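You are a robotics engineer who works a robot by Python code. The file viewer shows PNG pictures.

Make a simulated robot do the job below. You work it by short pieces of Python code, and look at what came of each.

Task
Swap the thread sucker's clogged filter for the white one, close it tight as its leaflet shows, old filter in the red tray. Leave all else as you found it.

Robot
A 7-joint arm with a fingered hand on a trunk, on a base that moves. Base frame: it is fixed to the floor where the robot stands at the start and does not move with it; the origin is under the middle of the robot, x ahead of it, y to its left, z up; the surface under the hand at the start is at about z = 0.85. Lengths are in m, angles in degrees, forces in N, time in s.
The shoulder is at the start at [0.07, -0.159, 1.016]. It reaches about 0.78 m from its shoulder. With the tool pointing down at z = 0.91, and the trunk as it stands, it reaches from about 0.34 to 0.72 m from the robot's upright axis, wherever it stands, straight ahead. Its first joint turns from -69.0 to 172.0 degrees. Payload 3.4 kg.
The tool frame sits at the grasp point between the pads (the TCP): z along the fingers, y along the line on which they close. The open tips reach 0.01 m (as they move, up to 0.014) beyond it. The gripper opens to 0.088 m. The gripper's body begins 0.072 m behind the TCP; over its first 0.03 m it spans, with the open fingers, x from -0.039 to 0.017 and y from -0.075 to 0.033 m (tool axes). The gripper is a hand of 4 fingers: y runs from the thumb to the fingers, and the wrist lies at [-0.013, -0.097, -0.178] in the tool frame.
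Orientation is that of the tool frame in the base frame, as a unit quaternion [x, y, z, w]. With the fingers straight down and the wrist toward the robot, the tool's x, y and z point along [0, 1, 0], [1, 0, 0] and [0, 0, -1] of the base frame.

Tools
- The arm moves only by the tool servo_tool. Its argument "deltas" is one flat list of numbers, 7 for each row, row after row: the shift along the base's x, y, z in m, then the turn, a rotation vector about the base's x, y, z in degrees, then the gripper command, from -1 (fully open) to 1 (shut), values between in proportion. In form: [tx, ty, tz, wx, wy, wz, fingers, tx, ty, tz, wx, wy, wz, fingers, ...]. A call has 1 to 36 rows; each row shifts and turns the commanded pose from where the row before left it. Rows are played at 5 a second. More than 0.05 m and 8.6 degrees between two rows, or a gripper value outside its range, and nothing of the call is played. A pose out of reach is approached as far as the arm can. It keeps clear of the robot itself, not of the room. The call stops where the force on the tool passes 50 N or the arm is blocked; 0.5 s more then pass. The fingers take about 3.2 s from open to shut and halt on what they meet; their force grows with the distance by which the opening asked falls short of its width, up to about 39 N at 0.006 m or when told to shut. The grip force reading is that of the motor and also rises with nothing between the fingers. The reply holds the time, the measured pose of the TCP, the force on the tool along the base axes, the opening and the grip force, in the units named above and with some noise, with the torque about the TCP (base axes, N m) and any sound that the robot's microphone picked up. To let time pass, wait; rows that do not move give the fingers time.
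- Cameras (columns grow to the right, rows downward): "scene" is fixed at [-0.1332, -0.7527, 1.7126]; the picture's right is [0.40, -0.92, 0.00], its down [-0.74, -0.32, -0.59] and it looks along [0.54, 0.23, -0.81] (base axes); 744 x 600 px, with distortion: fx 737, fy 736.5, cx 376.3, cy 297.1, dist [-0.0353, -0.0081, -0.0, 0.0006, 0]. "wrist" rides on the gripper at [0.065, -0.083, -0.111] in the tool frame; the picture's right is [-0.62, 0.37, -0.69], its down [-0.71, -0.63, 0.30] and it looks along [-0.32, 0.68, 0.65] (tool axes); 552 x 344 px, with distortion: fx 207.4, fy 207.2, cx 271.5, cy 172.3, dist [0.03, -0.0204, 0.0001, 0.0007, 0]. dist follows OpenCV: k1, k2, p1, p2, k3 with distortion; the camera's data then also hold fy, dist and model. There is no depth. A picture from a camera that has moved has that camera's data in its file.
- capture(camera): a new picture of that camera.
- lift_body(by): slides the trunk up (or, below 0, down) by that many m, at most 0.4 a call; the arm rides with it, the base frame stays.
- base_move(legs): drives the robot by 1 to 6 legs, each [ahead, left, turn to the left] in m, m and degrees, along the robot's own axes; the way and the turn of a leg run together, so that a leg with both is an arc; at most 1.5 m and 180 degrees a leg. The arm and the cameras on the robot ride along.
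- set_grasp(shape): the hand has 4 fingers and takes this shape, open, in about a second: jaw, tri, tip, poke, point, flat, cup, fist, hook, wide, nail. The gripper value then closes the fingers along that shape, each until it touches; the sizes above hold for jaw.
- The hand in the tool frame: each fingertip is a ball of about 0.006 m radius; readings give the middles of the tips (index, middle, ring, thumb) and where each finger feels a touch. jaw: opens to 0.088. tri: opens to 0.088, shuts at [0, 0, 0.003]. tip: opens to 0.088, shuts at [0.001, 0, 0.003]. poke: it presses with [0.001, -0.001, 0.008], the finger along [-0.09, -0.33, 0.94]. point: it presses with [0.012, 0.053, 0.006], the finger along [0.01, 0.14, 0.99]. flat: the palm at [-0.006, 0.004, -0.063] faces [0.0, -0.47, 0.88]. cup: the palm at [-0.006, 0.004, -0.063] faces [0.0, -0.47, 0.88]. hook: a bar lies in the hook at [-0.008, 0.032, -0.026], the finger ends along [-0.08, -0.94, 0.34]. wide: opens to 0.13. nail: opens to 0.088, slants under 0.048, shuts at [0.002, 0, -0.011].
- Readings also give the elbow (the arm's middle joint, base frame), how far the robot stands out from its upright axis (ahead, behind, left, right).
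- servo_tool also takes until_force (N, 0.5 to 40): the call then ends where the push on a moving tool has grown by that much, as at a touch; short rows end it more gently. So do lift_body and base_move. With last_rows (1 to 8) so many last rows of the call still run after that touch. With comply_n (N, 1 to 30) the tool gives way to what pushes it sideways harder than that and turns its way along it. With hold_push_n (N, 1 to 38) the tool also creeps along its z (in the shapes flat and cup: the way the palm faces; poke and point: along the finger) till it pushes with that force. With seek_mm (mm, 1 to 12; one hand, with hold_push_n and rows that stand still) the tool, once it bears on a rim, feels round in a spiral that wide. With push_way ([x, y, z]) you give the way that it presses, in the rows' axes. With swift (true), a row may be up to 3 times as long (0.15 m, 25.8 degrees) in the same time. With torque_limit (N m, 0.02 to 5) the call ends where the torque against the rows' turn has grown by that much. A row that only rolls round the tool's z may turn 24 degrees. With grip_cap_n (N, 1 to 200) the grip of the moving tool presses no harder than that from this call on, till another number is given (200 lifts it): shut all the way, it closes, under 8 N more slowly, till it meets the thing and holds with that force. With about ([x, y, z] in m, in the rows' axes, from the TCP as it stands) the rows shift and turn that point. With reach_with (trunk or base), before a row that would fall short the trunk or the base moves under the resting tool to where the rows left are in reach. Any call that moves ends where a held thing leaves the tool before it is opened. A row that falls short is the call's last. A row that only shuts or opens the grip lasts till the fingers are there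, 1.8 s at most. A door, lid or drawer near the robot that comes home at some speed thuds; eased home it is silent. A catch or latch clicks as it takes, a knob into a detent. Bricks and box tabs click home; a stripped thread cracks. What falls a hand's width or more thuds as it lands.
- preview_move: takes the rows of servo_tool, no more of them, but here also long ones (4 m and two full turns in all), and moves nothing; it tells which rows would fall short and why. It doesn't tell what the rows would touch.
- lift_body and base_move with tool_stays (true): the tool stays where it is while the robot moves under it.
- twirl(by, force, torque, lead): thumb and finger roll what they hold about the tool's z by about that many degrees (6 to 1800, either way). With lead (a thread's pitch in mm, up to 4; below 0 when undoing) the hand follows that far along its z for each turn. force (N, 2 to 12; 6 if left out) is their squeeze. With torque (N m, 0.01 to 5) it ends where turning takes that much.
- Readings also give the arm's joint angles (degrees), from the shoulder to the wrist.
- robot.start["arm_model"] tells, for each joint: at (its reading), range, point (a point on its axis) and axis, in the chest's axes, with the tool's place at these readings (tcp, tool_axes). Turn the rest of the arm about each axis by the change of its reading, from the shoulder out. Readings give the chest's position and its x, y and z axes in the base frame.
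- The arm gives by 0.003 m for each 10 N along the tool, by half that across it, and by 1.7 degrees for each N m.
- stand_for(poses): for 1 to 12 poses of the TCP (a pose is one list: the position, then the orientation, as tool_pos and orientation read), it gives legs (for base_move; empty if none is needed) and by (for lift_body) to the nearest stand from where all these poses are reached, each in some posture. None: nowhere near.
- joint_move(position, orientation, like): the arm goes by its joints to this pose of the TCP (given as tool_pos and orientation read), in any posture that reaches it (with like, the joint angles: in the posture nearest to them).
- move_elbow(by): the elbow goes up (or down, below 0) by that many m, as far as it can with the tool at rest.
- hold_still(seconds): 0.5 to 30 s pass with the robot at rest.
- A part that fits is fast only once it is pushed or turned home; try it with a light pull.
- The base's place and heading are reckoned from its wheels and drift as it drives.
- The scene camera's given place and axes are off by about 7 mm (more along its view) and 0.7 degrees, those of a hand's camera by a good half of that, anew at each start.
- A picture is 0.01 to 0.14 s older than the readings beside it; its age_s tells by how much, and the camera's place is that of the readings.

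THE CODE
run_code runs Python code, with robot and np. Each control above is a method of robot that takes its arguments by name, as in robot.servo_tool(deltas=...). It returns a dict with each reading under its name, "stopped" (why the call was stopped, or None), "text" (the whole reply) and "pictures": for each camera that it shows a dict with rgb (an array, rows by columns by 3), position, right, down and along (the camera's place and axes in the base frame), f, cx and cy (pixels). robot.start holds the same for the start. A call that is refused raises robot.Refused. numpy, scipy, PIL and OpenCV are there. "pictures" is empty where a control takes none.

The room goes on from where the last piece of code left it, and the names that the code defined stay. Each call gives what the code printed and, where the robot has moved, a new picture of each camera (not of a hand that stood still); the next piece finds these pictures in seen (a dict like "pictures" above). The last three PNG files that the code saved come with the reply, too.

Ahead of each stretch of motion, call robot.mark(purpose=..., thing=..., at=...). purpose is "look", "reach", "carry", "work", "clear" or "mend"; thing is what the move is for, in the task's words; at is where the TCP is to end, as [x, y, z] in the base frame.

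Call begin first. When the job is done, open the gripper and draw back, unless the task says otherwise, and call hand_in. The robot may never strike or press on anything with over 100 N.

Request:
begin()

```text
The code runs in /workdir/runs/start0.
time: 0.0
tool_pos: [0.3183, -0.4479, 1.1438]
orientation: [0.708, 0.707, 0.001, 0.0]
force: [0.5, -0.9, -0.3]
wrist_torque: [0.01, -0.01, 0.02]
width: 0.0877
finger_force: 0.1
shape: jaw
fingertips: [[0.0055, 0.0488, 0.0017], [-0.0091, 0.0495, 0.0026], [-0.0224, 0.05, 0.0001], [0.0007, -0.0503, 0.0008]]
joint angles: [169.6, -0.9, -72.8, 86.9, 45.8, -80.1, -75.3]
elbow: [0.1294, -0.1796, 1.2857]
trunk travel left (down, up): [-0.639, 0.201]
robot x, y, heading: [0.0032, -0.0007, 0.0]
stands out: [0.383, 0.225, 0.226, 0.503]
chest position: [-0.0012, -0.0013, 1.0157]
chest axes: [[1.0, 0.0, 0.0], [0.0, 1.0, 0.0014], [0.0, -0.0014, 1.0]]
at 0 s; pictures: scene, wrist
```

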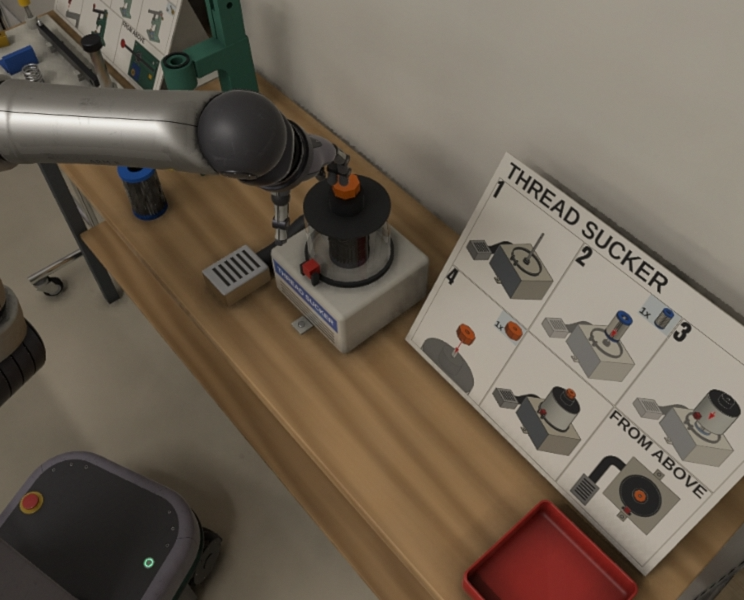

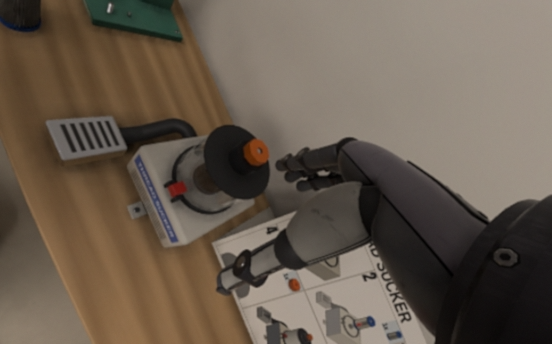

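```python
from PIL import Image
import cv2
S=robot.start
print(S.keys())
for k,v in S['pictures'].items():
    print(k,{a:b for a,b in v.items() if a!='rgb'})
print(S['arm_model'])
def crop(p,box,s,name):
    im=Image.fromarray(p['rgb'] if isinstance(p,dict) else p).crop(box)
    im=im.resize((int(im.width*s),int(im.height*s)),Image.BICUBIC); im.save(name)
sc=S['pictures']['scene']
crop(sc,(400,140,744,590),3,'a.png')
crop(sc,(190,130,450,370),4.5,'b.png')
crop(sc,(0,0,300,260),4,'c.png')
```

```text
dict_keys(['stopped', 'text', 'time', 'tool_pos', 'orientation', 'force', 'wrist_torque', 'width', 'finger_force', 'shape', 'fingertips', 'joint angles', 'elbow', 'trunk travel left (down, up)', 'robot x, y, heading', 'stands out', 'chest position', 'chest axes', 'pictures', 'arm_model'])
scene {'position': array([-0.1332, -0.7527,  1.7126]), 'right': array([ 0.3983, -0.9173,  0.    ]), 'down': array([-0.7407, -0.3216, -0.5898]), 'along': array([ 0.541 ,  0.2349, -0.8075]), 'f': 737.0, 'cx': 376.3, 'cy': 297.1, 'fy': 736.5, 'dist': array([-0.0353, -0.0081, -0.    ,  0.0006,  0.    ]), 'model': 'radial', 'age_s': 0.121}
wrist {'position': array([ 0.2351, -0.3824,  1.2553]), 'right': array([ 0.3676, -0.6198,  0.6933]), 'down': array([-0.6306, -0.7141, -0.3041]), 'along': array([ 0.6836, -0.3254, -0.6533]), 'f': 207.4, 'cx': 271.5, 'cy': 172.3, 'fy': 207.2, 'dist': array([ 0.03  , -0.0204,  0.0001,  0.0007,  0.    ]), 'model': 'radial', 'age_s': 0.107}
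{'at': [169.61, -0.88, -72.75, 86.92, 45.77, -80.06, -75.27], 'range': [[-66.0, 170.0], [-23.0, 147.0], [-147.0, 147.0], [2.0, 144.0], [-164.0, 164.0], [-115.0, 115.0], [-172.0, 172.0]], 'point': [[0.07, -0.0907, 0.0004], [0.07, -0.1574, 0.0005], [0.0852, -0.156, 0.083], [0.1289, -0.18, 0.2745], [0.162, -0.2671, 0.304], [0.2223, -0.4565, 0.3071], [0.2554, -0.4566, 0.2631]], 'axis': [[0.0, -1.0, 0.0014], [0.9836, -0.0003, -0.1804], [0.1804, 0.0168, 0.9835], [0.9386, 0.2962, -0.1772], [0.3035, -0.9527, 0.0152], [-0.7724, -0.2554, -0.5815], [0.6019, -0.0021, -0.7986]], 'slides': [False, False, False, False, False, False, False], 'tcp': [0.3192, -0.4443, 0.1292], 'tool_axes': [[0.0003, 1.0, -0.0024], [1.0, -0.0003, 0.0001], [0.0001, -0.0024, -1.0]]}
at 0 s; pictures: a.png, b.png, c.png
```

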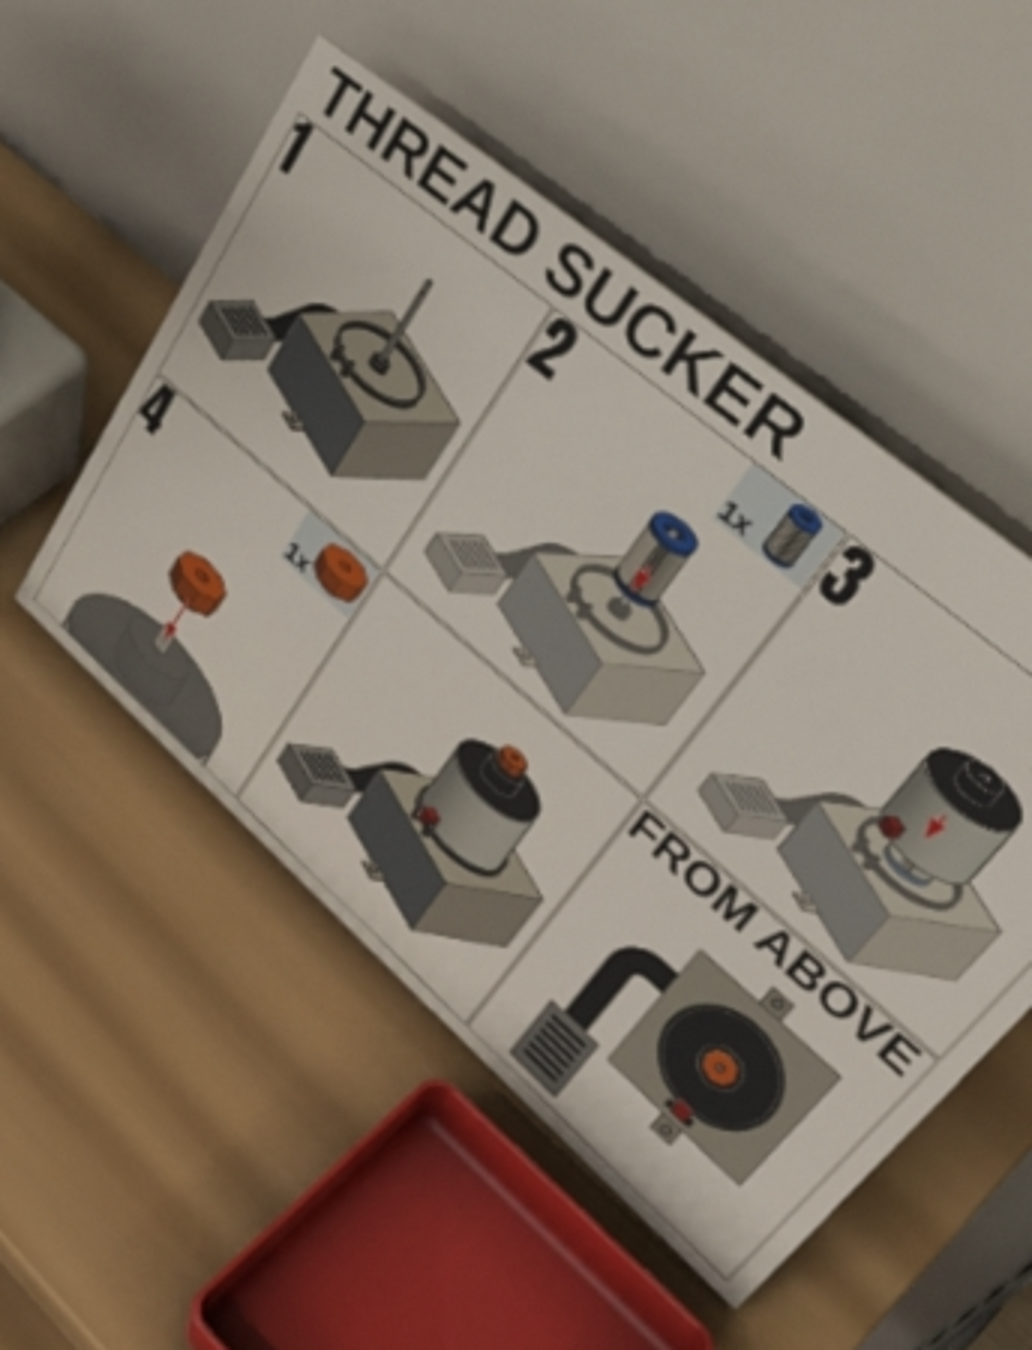

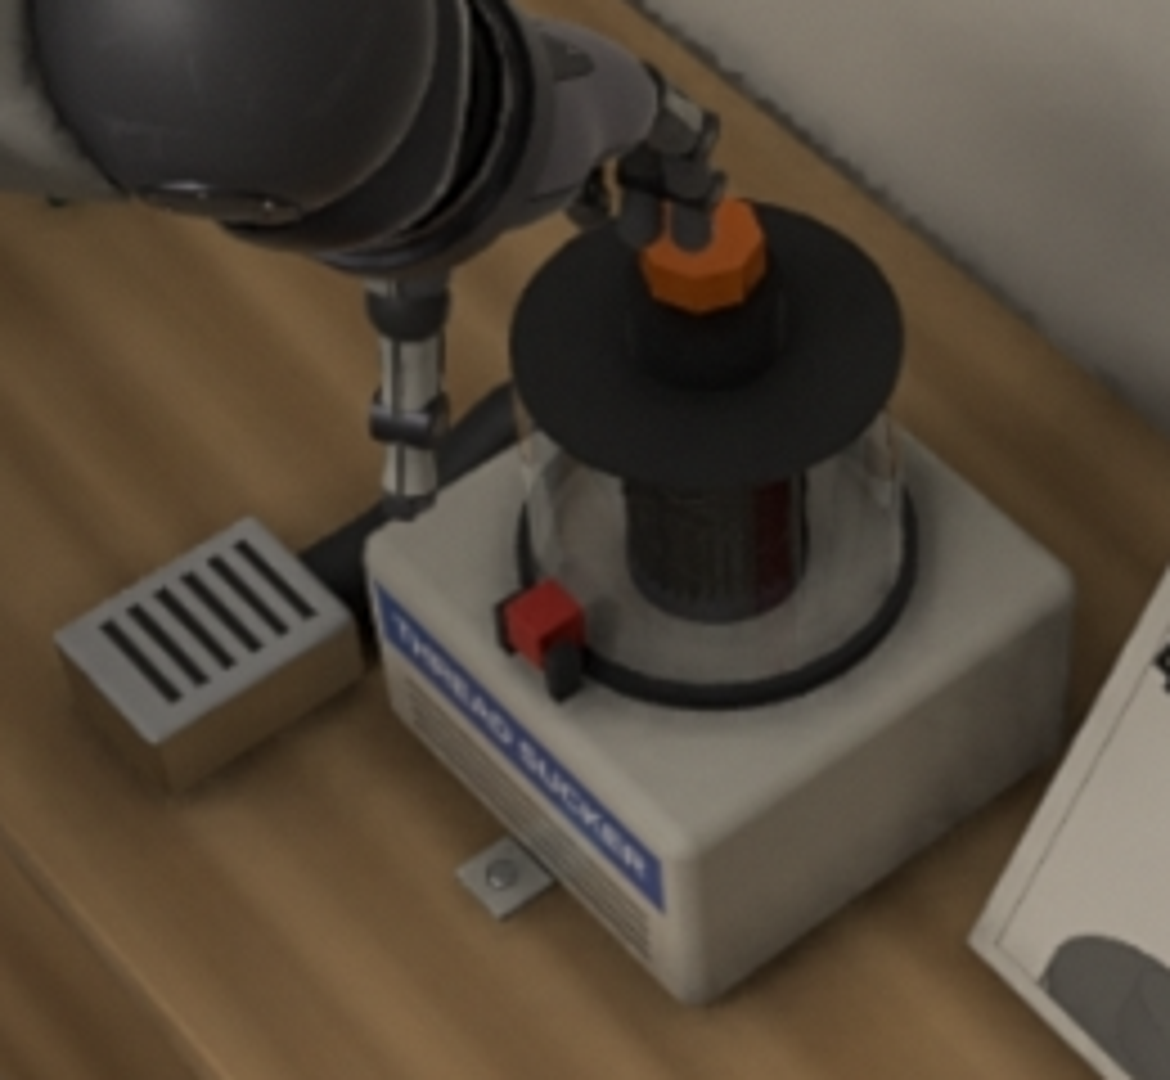

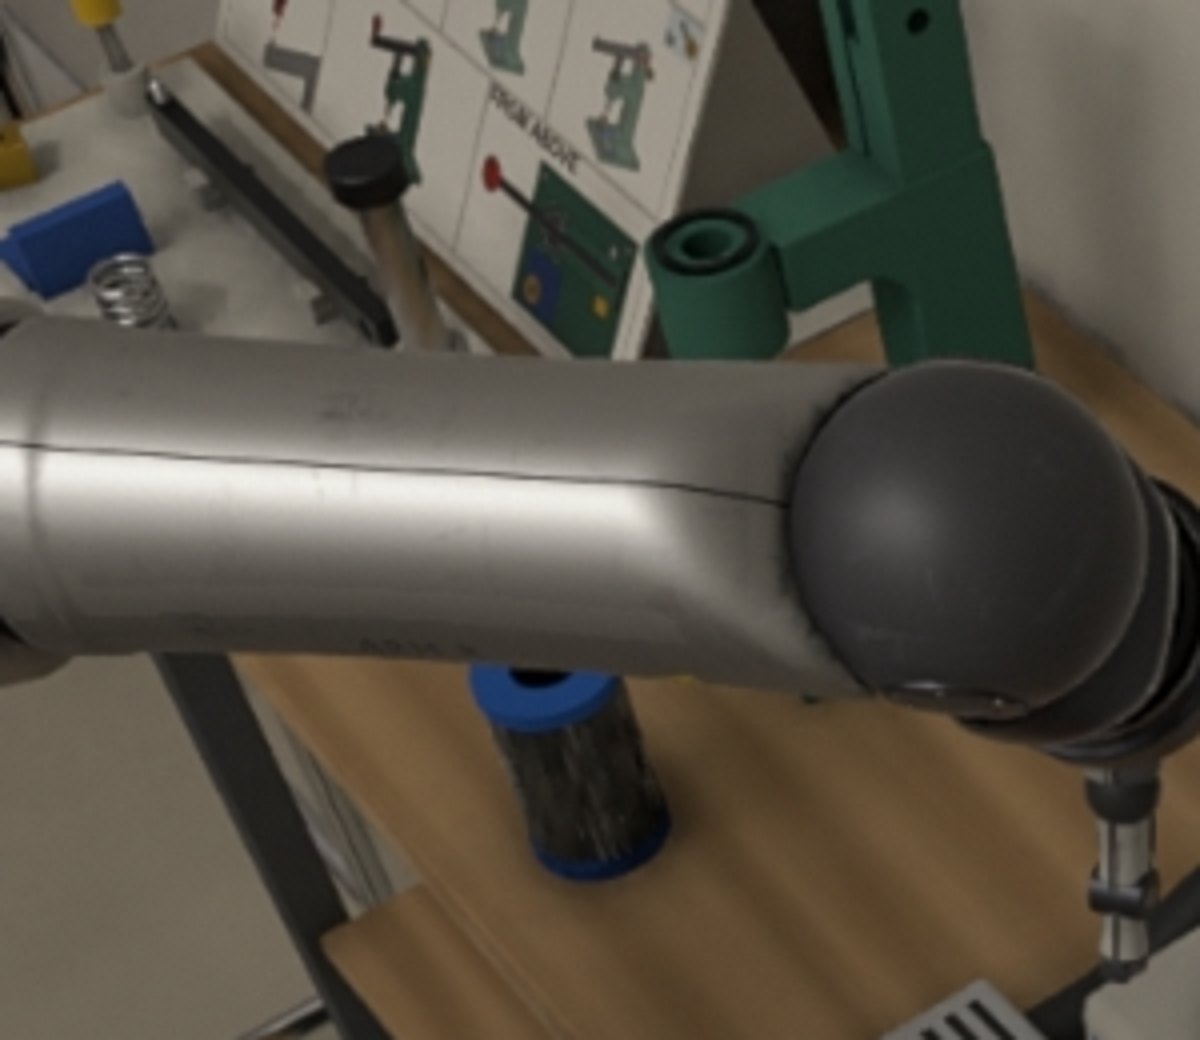

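```python
wr=S['pictures']['wrist']
crop(wr,(0,0,340,344),4,'a.png')
def ray(p,u,v):
    K=np.array([[p['f'],0,p['cx']],[0,p['fy'],p['cy']],[0,0,1]])
    x,y=cv2.undistortPoints(np.array([[[u,v]]],float),K,np.array(p['dist']))[0,0]
    d=np.array(p['right'])*x+np.array(p['down'])*y+np.array(p['along'])
    return np.array(p['position']),d/np.linalg.norm(d)
def onz(p,u,v,z):
    o,d=ray(p,u,v); return o+d*(z-o[2])/d[2]
def proj(p,P):
    P=np.atleast_2d(P)-p['position']
    c=np.stack([P@p['right'],P@p['down'],P@p['along']],1)
    K=np.array([[p['f'],0,p['cx']],[0,p['fy'],p['cy']],[0,0,1]])
    return cv2.projectPoints(c,np.zeros(3),np.zeros(3),K,np.array(p['dist']))[0][:,0]
def tri(*obs):
    A=np.zeros((3,3));b=np.zeros(3);rs=[]
    for p,u,v in obs:
        o,d=ray(p,u,v);M=np.eye(3)-np.outer(d,d);A+=M;b+=M@o;rs.append((o,M))
    X=np.linalg.solve(A,b)
    return X.round(4),[round(float(np.linalg.norm(M@(X-o))),4) for o,M in rs]
np.set_printoptions(suppress=True,precision=4)
print('nut',tri((sc,346.5,183),(wr,259,151.5)))
print('red',tri((sc,310.5,265.5),(wr,177,188)))
print('screw',tri((sc,301.5,324),(wr,137,210)))
print('leaflet corner',tri((sc,406,339),(wr,212,243)))
print(proj(sc,S['tool_pos']))
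```

```text
nut (array([ 0.4657, -0.4515,  1.0431]), [0.0006, 0.0006])
red (array([ 0.3999, -0.4181,  0.9239]), [0.0076, 0.0076])
screw (array([ 0.3687, -0.4081,  0.8192]), [0.0087, 0.0087])
leaflet corner (array([ 0.4052, -0.5617,  0.8237]), [0.0052, 0.0052])
[[281.5886 205.0852]]
at 0 s; pictures: a.png
```

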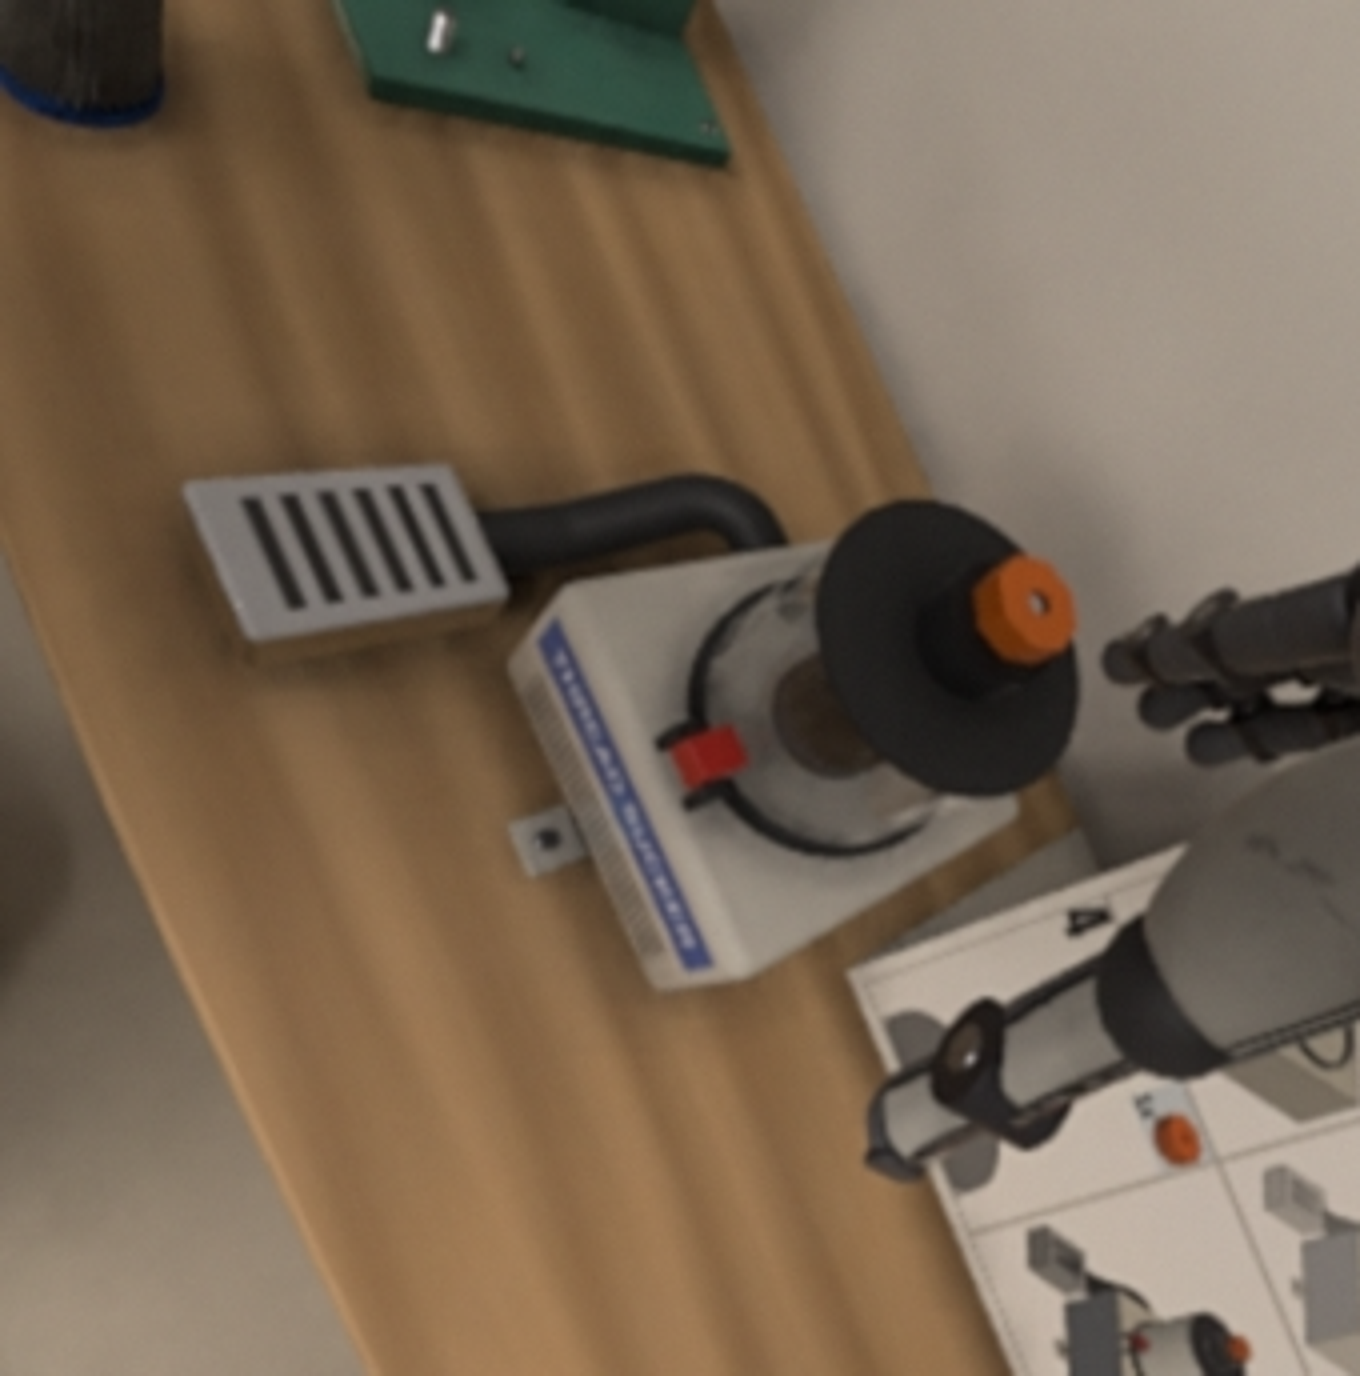

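```python
from scipy.spatial.transform import Rotation as Rot
def tips_world(r):
    R=Rot.from_quat(r['orientation']); return R.apply(np.array(r['fingertips']))+np.array(r['tool_pos'])
print(tips_world(S)); print(proj(sc,tips_world(S))); print(proj(wr,tips_world(S)))
for n,(u,v) in dict(dark=(150,208),trayA=(546,501),trayB=(465,577),trayC=(637,588),leafA=(406,339),leafB=(645,576),edge1=(60,165),edge2=(420,600),screw=(301.5,324),back1=(258,72),back2=(460,235)).items():
    print(n,onz(sc,u,v,0.85))
def avg(cam,n=6):
    ps=[robot.capture(camera=cam)['pictures'][cam] for i in range(n)]
    p=dict(ps[-1]); p['rgb']=np.mean([q['rgb'].astype(float) for q in ps],0).round().astype(np.uint8)
    for k in ['position','right','down','along']: p[k]=np.mean([q[k] for q in ps],0)
    return p
sc0=avg('scene');wr0=avg('wrist')
from PIL import ImageDraw
def gcrop(p,box,s,name,gamma=0.7,pts=None,step=10):
    a=(255*(p['rgb']/255.)**gamma).astype(np.uint8)
    im=Image.fromarray(a).crop(box); im=im.resize((im.width*s,im.height*s),Image.BICUBIC)
    d=ImageDraw.Draw(im)
    for u in range(-(-box[0]//step)*step,box[2],step):
        x=(u-box[0]+.5)*s; d.line([(x,0),(x,8)],fill=(255,255,0)); d.text((x+2,8),str(u),fill=(255,255,0))
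        for v in range(-(-box[1]//step)*step,box[3],step):
            y=(v-box[1]+.5)*s; d.ellipse([x-1,y-1,x+1,y+1],fill=(255,255,0))
    for v in range(-(-box[1]//step)*step,box[3],step):
        y=(v-box[1]+.5)*s; d.text((2,y-5),str(v),fill=(255,255,0))
    if pts is not None:
        for u,v in pts:
            x=(u-box[0]+.5)*s;y=(v-box[1]+.5)*s; d.ellipse([x-1.5,y-1.5,x+1.5,y+1.5],fill=(0,255,255))
    im.save(name)
gcrop(sc0,(255,140,405,290),8,'a.png',pts=proj(sc0,tips_world(S)))
gcrop(wr0,(190,120,340,310),7,'b.png',pts=proj(wr0,tips_world(S)))
```

```text
[[ 0.3671 -0.4425  1.1422]
 [ 0.3678 -0.4571  1.1413]
 [ 0.3683 -0.4704  1.1437]
 [ 0.268  -0.4471  1.1429]]
[[298.2562 174.6379]
 [310.5545 178.6011]
 [321.5906 180.1329]
 [257.8753 238.7066]]
[[279.7751 165.5864]
 [289.0062 177.0305]
 [299.676  186.0541]
 [225.663  278.7169]]
dark [ 0.4625 -0.0998  0.85  ]
trayA [ 0.246  -0.8119  0.85  ]
trayB [ 0.1224 -0.7518  0.85  ]
trayC [ 0.1875 -0.9356  0.85  ]
leafA [ 0.3949 -0.5685  0.85  ]
leafB [ 0.2043 -0.9413  0.85  ]
edge1 [0.4854 0.097  0.85  ]
edge2 [ 0.0786 -0.714   0.85  ]
screw [ 0.3594 -0.4236  0.85  ]
back1 [ 0.8365 -0.0895  0.85  ]
back2 [ 0.6053 -0.5731  0.85  ]
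at 0 s; pictures: a.png, b.png
```

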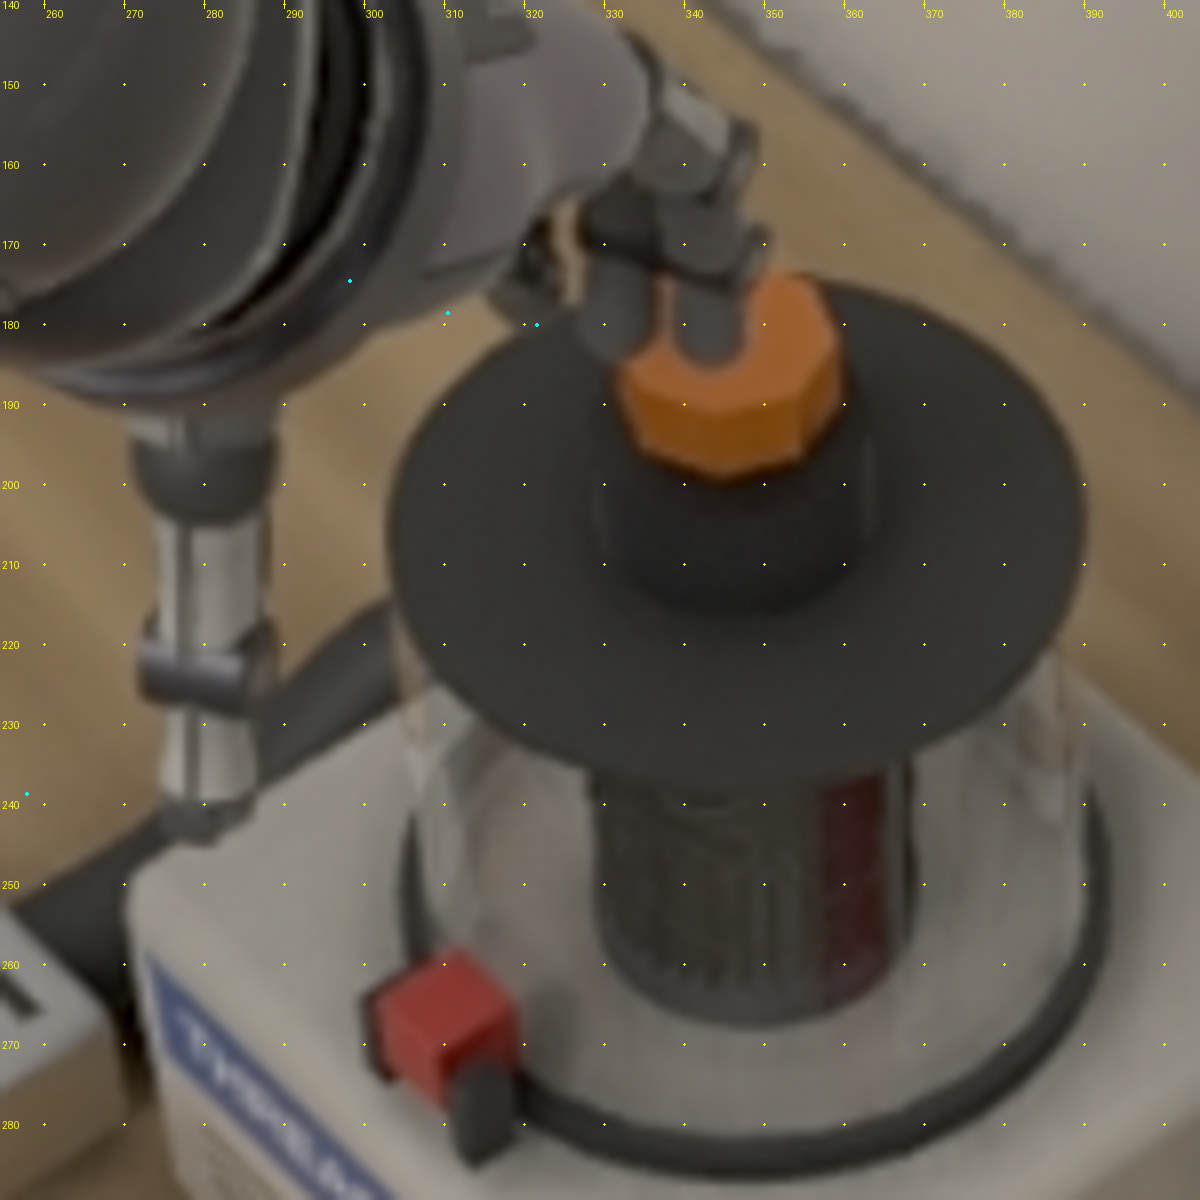

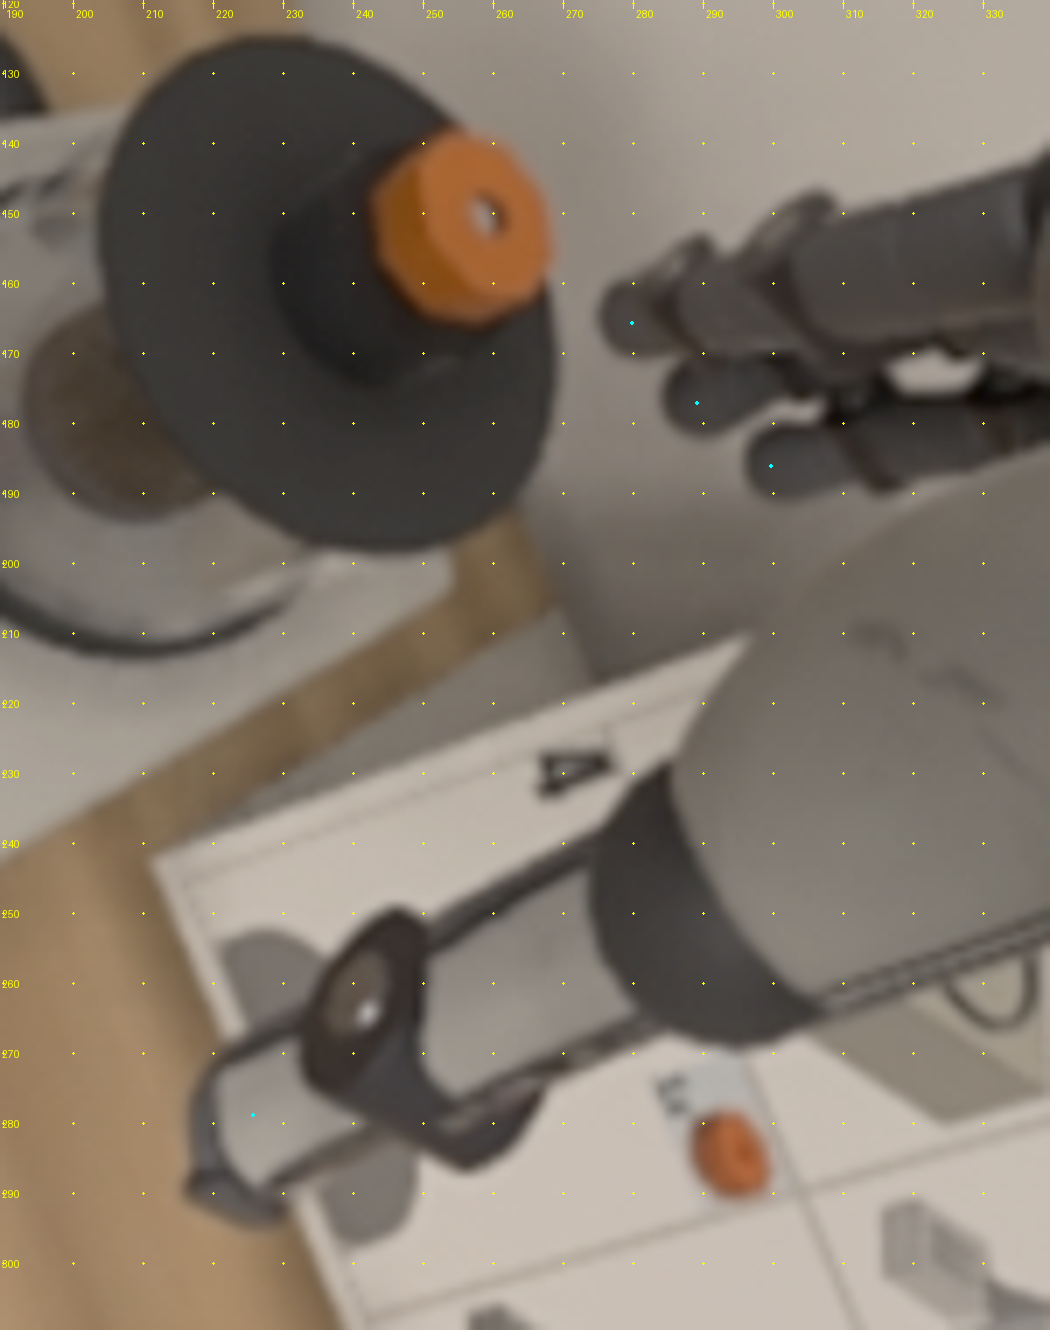

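```python
gcrop(sc0,(195,230,355,360),7,'a.png')
gcrop(wr0,(35,105,205,255),7,'b.png')
gcrop(sc0,(330,230,490,380),7,'c.png')
```

```text
at 0 s; pictures: a.png, b.png, c.png
```

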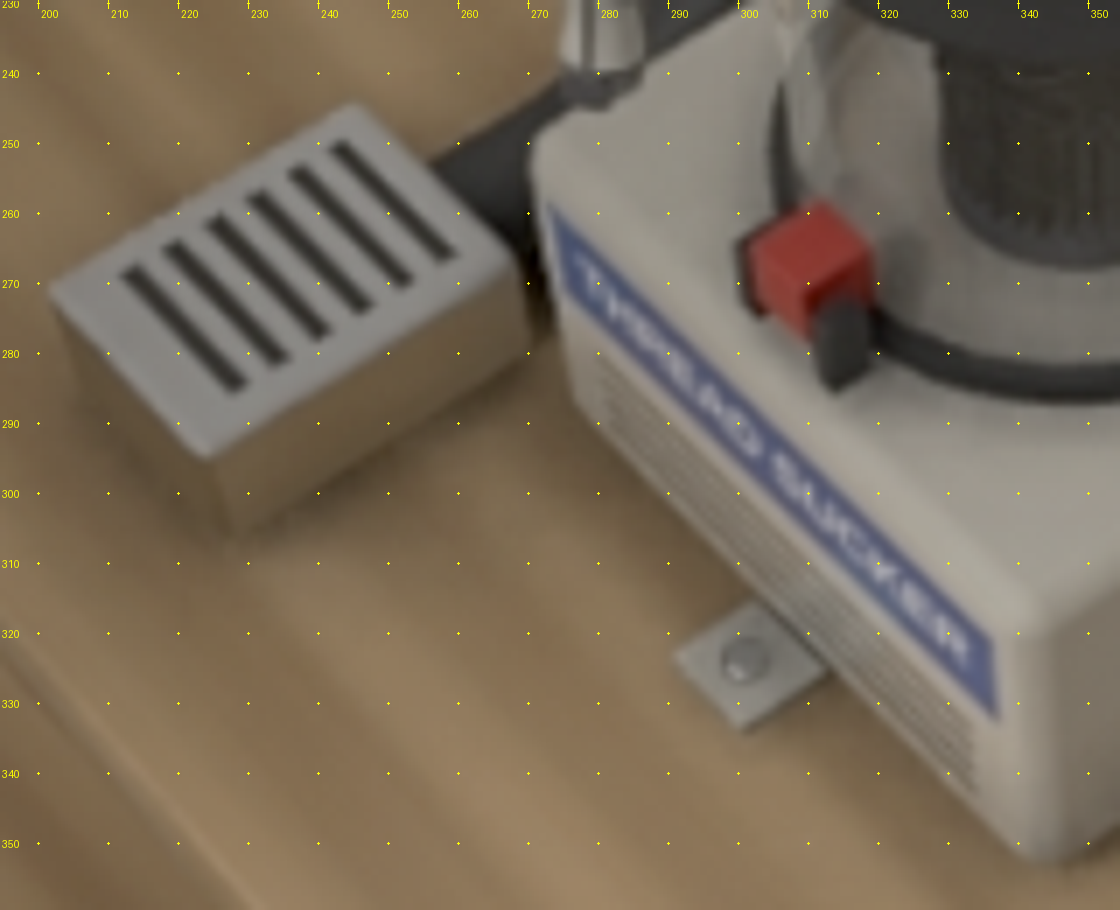

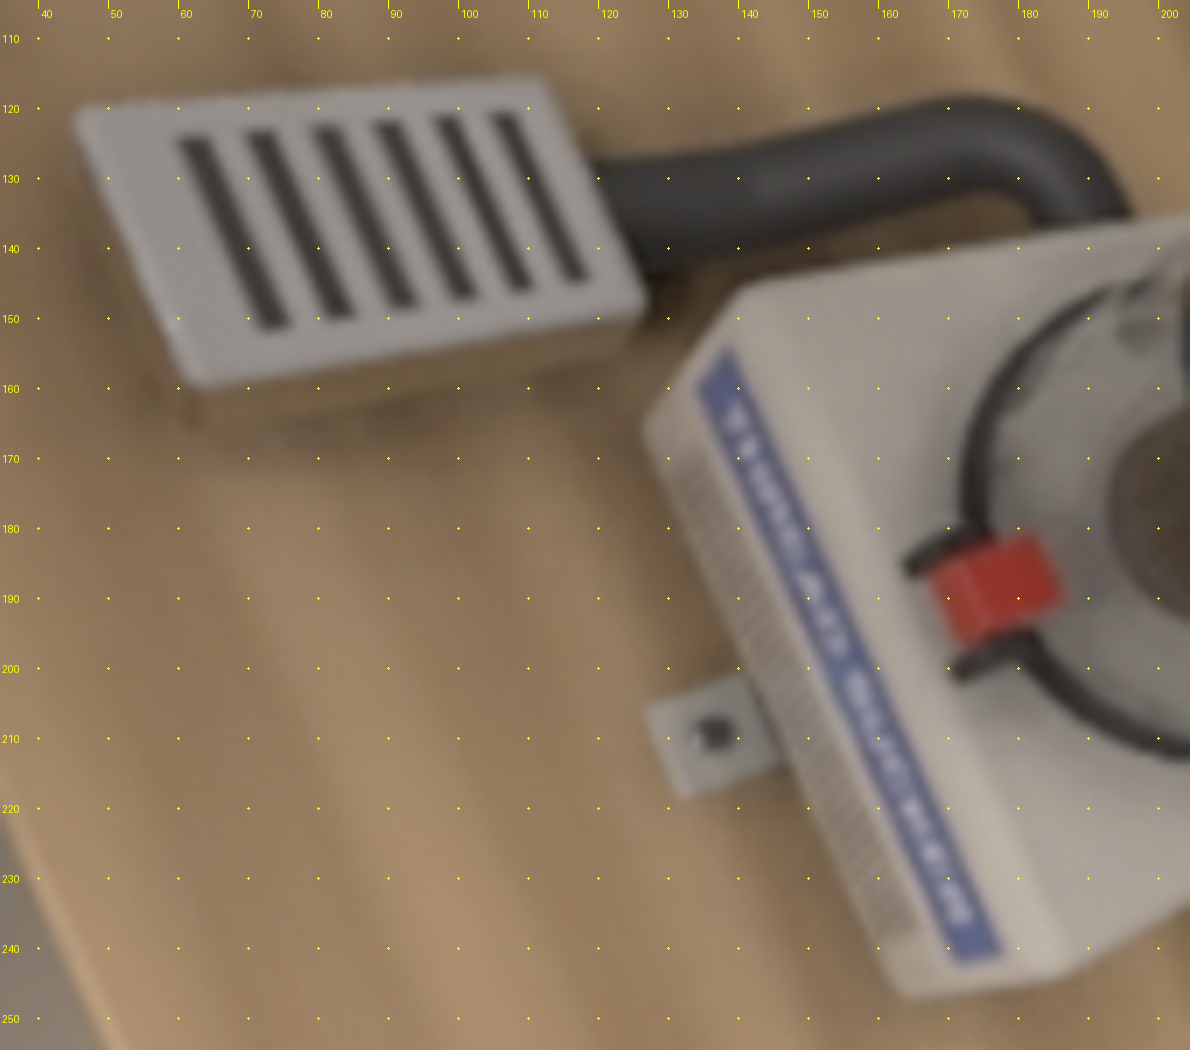

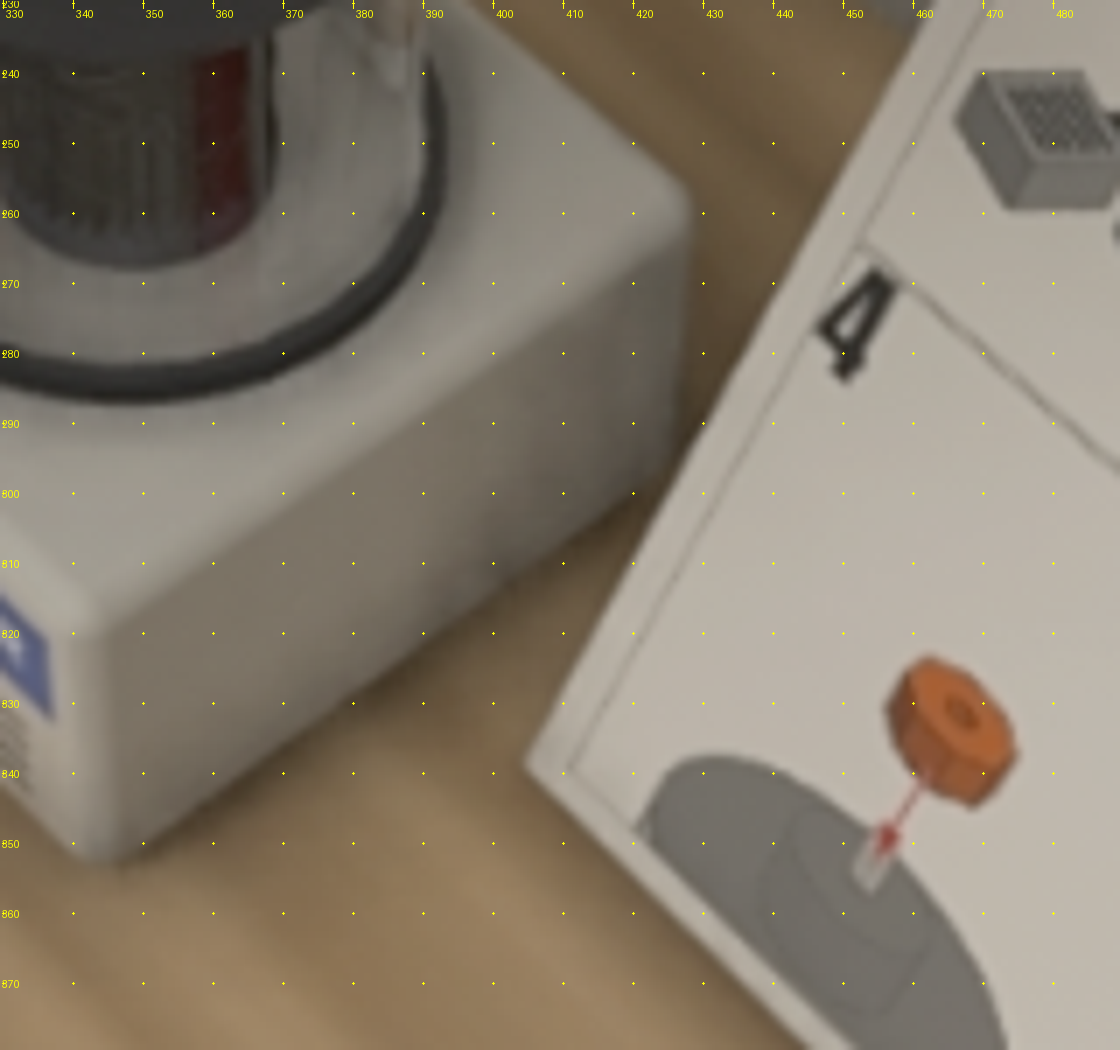

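```python
from scipy.optimize import least_squares
def corr(p,c):
    M=np.stack([p['right'],p['down'],p['along']],1)
    U,_,Vt=np.linalg.svd(M);M=U@Vt
    q=dict(p); q['position']=np.array(p['position'])+M@c[:3]
    M2=M@Rot.from_rotvec(c[3:]).as_matrix()
    q['right'],q['down'],q['along']=M2.T
    return q
PICS={'s0':sc0,'w0':wr0}
OBS={ # name: {pic:(u,v)}
 'g1':{'s0':(212.9,268.0),'w0':(61.9,124.0)},
 'g2':{'s0':(228.8,285.0),'w0':(74.2,151.7)},
 'g3':{'s0':(242.8,249.9),'w0':(106.3,120.5)},
 'g4':{'s0':(259.0,266.6),'w0':(117.2,144.9)},
 'b1':{'s0':(272.8,258.3),'w0':(138.5,153.7)},
 'b2':{'s0':(336.1,321.0),'w0':(177.9,241.0)},
 'b3':{'s0':(337.3,333.0),'w0':(171.2,242.5)},
 't1':{'s0':(290.7,323.2),'w0':(126.5,205.5)},
 't2':{'s0':(300.7,333.5),'w0':(132.0,219.0)},
 'screw':{'s0':(301.0,323.5),'w0':(136.3,209.4)},
 'leaf':{'s0':(404.3,338.7),'w0':(211.0,242.4)},
 'leafnut':{'s0':(513.5,330.5),'w0':(294,284.5)},
 'four':{'s0':(451.6,275.0),'w0':(270.8,229.3)},
 'red':{'s0':(310.7,264.5),'w0':(179.5,187.5)},
 'nut':{'s0':(345.8,181.8),'w0':(259.2,150.3)},
}
tw=tips_world(S)
KNOWN=[('s0',tw[0],(319.7,175.5),1.),('s0',tw[1],(331.6,179.6),.7),('s0',tw[2],(343.2,180.8),.7),('s0',tw[3],(279.5,238.5),2),
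       ('w0',tw[0],(280.5,165.0),.7),('w0',tw[1],(289.6,176.4),.7),('w0',tw[2],(301.2,185.6),.7)]
ZPRI={'t1':(0.853,0.004),'t2':(0.853,0.004)}
SAMEZ=[['g1','g2','g3','g4'],['b1','b2'],['t1','t2']]
CS=np.zeros(6);CW=np.zeros(6);PT={}
def bundle(verbose=True):
    global CS,CW,PT
    names=list(OBS)
    x0=np.concatenate([CS,CW]+[tri(*[(corr(PICS[k],CS if k[0]=='s' else CW),*uv) for k,uv in OBS[n].items()])[0] for n in names])
    def res(x):
        cs,cw=x[:6],x[6:12];P=dict(zip(names,x[12:].reshape(-1,3)))
        C={k:corr(p,cs if k[0]=='s' else cw) for k,p in PICS.items()}
        r=[cs[:3]/[.007,.007,.012],cs[3:]/np.radians(.7),cw[:3]/.003,cw[3:]/np.radians(.4)]
        for n in names:
            for k,uv in OBS[n].items(): r.append((proj(C[k],P[n])[0]-uv)/.5)
        for k,X,uv,s in KNOWN: r.append((proj(C[k],X)[0]-uv)/s)
        for n,(z,s) in ZPRI.items(): r.append([(P[n][2]-z)/s])
        for g in SAMEZ:
            for n in g[1:]: r.append([(P[n][2]-P[g[0]][2])/.0005])
        return np.concatenate(r)
    s=least_squares(res,x0,x_scale=0.01,loss='soft_l1',f_scale=2)
    CS,CW=s.x[:6],s.x[6:12];PT=dict(zip(names,s.x[12:].reshape(-1,3)))
    sd=np.sqrt(np.diag(np.linalg.inv(s.jac.T@s.jac)))
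    if verbose:
        print('cost',s.cost,'CS',CS[:3],np.degrees(CS[3:]),'CW',CW[:3],np.degrees(CW[3:]))
        for i,n in enumerate(names):
            print(n,PT[n],sd[12+3*i:15+3*i],[np.round(proj(corr(PICS[k],CS if k[0]=='s' else CW),PT[n])[0]-uv,1).tolist() for k,uv in OBS[n].items()])
bundle()
def SC(p): return corr(p,CS)
def WC(p): return corr(p,CW)
for n,(u,v) in dict(dark=(150,208),trayA=(546,501),trayB=(465,577),trayC=(637,588),leafA=(406,339),leafB=(645,576),edge1=(60,165),edge2=(420,600),edge3=(230,358),back1=(258,72),back2=(460,235)).items():
    print(n,onz(SC(sc),u,v,0.85))
```

```text
cost 4.533283897483828 CS [-0.0077  0.0058 -0.0011] [ 0.4944 -1.0102 -0.4961] CW [-0.0001 -0.0002  0.0005] [-0.2454 -0.2418 -0.0375]
g1 [ 0.3672 -0.2481  0.8828] [0.0027 0.0027 0.0039] [[-0.0, -0.1], [-0.0, 0.1]]
g2 [ 0.3496 -0.2861  0.8828] [0.0025 0.0024 0.0039] [[0.2, 0.2], [-0.1, -0.2]]
g3 [ 0.4147 -0.2702  0.8828] [0.0029 0.0025 0.0039] [[-0.1, -0.1], [0.0, 0.1]]
g4 [ 0.3968 -0.3081  0.8828] [0.0028 0.0022 0.0039] [[-0.0, -0.1], [-0.0, 0.1]]
b1 [ 0.3882 -0.342   0.9278] [0.002  0.0018 0.0023] [[-0.1, -0.1], [0.0, 0.1]]
b2 [ 0.3291 -0.4689  0.9278] [0.0017 0.0014 0.0023] [[-0.0, 0.1], [0.0, -0.1]]
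b3 [ 0.3291 -0.4692  0.9007] [0.0019 0.0016 0.0027] [[0.1, -0.1], [-0.1, 0.0]]
t1 [ 0.3445 -0.3853  0.8535] [0.0021 0.0019 0.0025] [[0.1, -0.1], [-0.1, 0.1]]
t2 [ 0.3342 -0.4065  0.8535] [0.0021 0.0019 0.0025] [[-0.1, 0.2], [0.2, -0.1]]
screw [ 0.3483 -0.4     0.8561] [0.0023 0.0019 0.0034] [[-0.0, 0.0], [0.0, -0.0]]
leaf [ 0.3845 -0.5428  0.8558] [0.0023 0.0019 0.0033] [[0.0, -0.0], [-0.1, 0.0]]
leafnut [ 0.3835 -0.6855  0.9638] [0.0022 0.0022 0.0026] [[0.0, -0.0], [-0.1, 0.0]]
four [ 0.4329 -0.5857  0.9643] [0.0021 0.0016 0.0024] [[-0.0, 0.0], [0.0, -0.0]]
red [ 0.3728 -0.4127  0.9667] [0.0017 0.0013 0.0023] [[0.0, -0.1], [-0.1, 0.0]]
nut [ 0.4313 -0.4401  1.0745] [0.0015 0.0008 0.0015] [[0.0, -0.2], [-0.1, 0.1]]
dark [ 0.4521 -0.0683  0.85  ]
trayA [ 0.242 -0.79   0.85 ]
trayB [ 0.1176 -0.7323  0.85  ]
trayC [ 0.185  -0.9142  0.85  ]
leafA [ 0.3885 -0.5437  0.85  ]
leafB [ 0.2019 -0.9195  0.85  ]
edge1 [0.4735 0.1332 0.85  ]
edge2 [ 0.0732 -0.6953  0.85  ]
edge3 [ 0.2607 -0.3352  0.85  ]
back1 [ 0.8313 -0.0499  0.85  ]
back2 [ 0.6002 -0.5444  0.85  ]
at 0 s; pictures: none, as the robot has not moved
```

```python
AX=np.array([0.4313,-0.4401])
def circ(c,z,r,n=60,a0=0):
    t=np.linspace(0,2*np.pi,n,endpoint=False)+np.radians(a0)
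    return np.stack([c[0]+r*np.cos(t),c[1]+r*np.sin(t),np.full(n,z)],1)
def fitcirc(obs,x0,fix=None):
    def res(x):
        r=[]
        for p,uvs in obs:
            for u,v in uvs:
                X=onz(p,u,v,x[2]); r.append(np.linalg.norm(X[:2]-x[:2])-x[3])
        if fix: 
            for i,val in fix.items(): r.append(10*(x[i]-val))
        return np.array(r)*1000
    s=least_squares(res,x0,x_scale=.01); return s.x,np.abs(s.fun).max().round(2)
s0=SC(sc0);w0=WC(wr0)
print('lid',fitcirc([(s0,[(302.8,206),(390.2,205),(310,225.5),(320,232.5),(380,226),(310,186.8),(380,184),(370,178)]),(w0,[(228,124.7),(203.6,153),(268.8,172),(245,198.3),(210,132.5),(260,193),(220,189),(250,133)])],[.43,-.44,1.03,.05]))
print('ring outer',fitcirc([(s0,[(304.3,251),(393.3,251),(348,287),(370,282.5),(385,270.5),(330,284.5)]),(w0,[(171.5,174),(209,213.5),(180,153.5),(190,207.5),(225,210)])],[.43,-.44,.94,.05]))
for uv in [(332,186),(335,189.5),(344.5,191.3),(355,189),(359.3,182),(356,175)]: 
    X=onz(s0,*uv,1.0745)-[*AX,0]; print(X,np.hypot(*X[:2]),np.degrees(np.arctan2(X[1],X[0])))
for uv in [(253,138.5),(260,139.5),(266.5,146.5),(268.5,156),(265,162.3),(257.5,161),(251.5,154),(249.3,144.5)]: 
    X=onz(w0,*uv,1.0745)-[*AX,0]; print(X,np.hypot(*X[:2]),np.degrees(np.arctan2(X[1],X[0])))
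P=np.vstack([circ(AX,1.0745,.0165,8,-25),circ(AX,1.0605,.0165,8,-25),circ(AX,1.0605,.021),circ(AX,1.035,.021),circ(AX,.945,.026)])
gcrop(sc0,(295,160,405,290),9,'a.png',pts=proj(s0,P),gamma=.5)
gcrop(wr0,(165,115,285,225),9,'b.png',pts=proj(w0,P),gamma=.5)
gcrop(sc0,(100,140,200,240),9,'c.png',gamma=.6)
```

```text
lid (array([ 0.4308, -0.439 ,  1.0345,  0.0558]), np.float64(1.31))
ring outer (array([ 0.4305, -0.4389,  0.9429,  0.0604]), np.float64(1.05))
[-0.0135  0.0121  1.0745] 0.018088321713107428 138.1717817509613
[-0.0173  0.0061  1.0745] 0.018372393706580486 160.66713175077402
[-0.0154 -0.0058  1.0745] 0.01645637265549898 -159.54320891532558
[-0.0068 -0.0157  1.0745] 0.017058910404223523 -113.40917773245172
[ 0.0061 -0.0153  1.0745] 0.016486917877103522 -68.12908147572888
[ 0.0155 -0.0064  1.0745] 0.01676197659876038 -22.459500813669628
[0.006  0.0162 1.0745] 0.01727433325155092 69.51689639984293
[0.0155 0.008  1.0745] 0.017427201178573173 27.338364827542264
[ 0.0165 -0.0052  1.0745] 0.01733596507960852 -17.51331511445128
[ 0.0071 -0.0154  1.0745] 0.016896927271214685 -65.31119392167362
[-0.0062 -0.0161  1.0745] 0.017262944941310886 -111.09400680699595
[-0.0151 -0.0066  1.0745] 0.016422824820943514 -156.4327268373861
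[-0.0148  0.0052  1.0745] 0.01572609726431089 160.66500952357677
[-0.0066  0.015   1.0745] 0.01634563478498558 113.81373383975858
at 0 s; pictures: a.png, b.png, c.png
```

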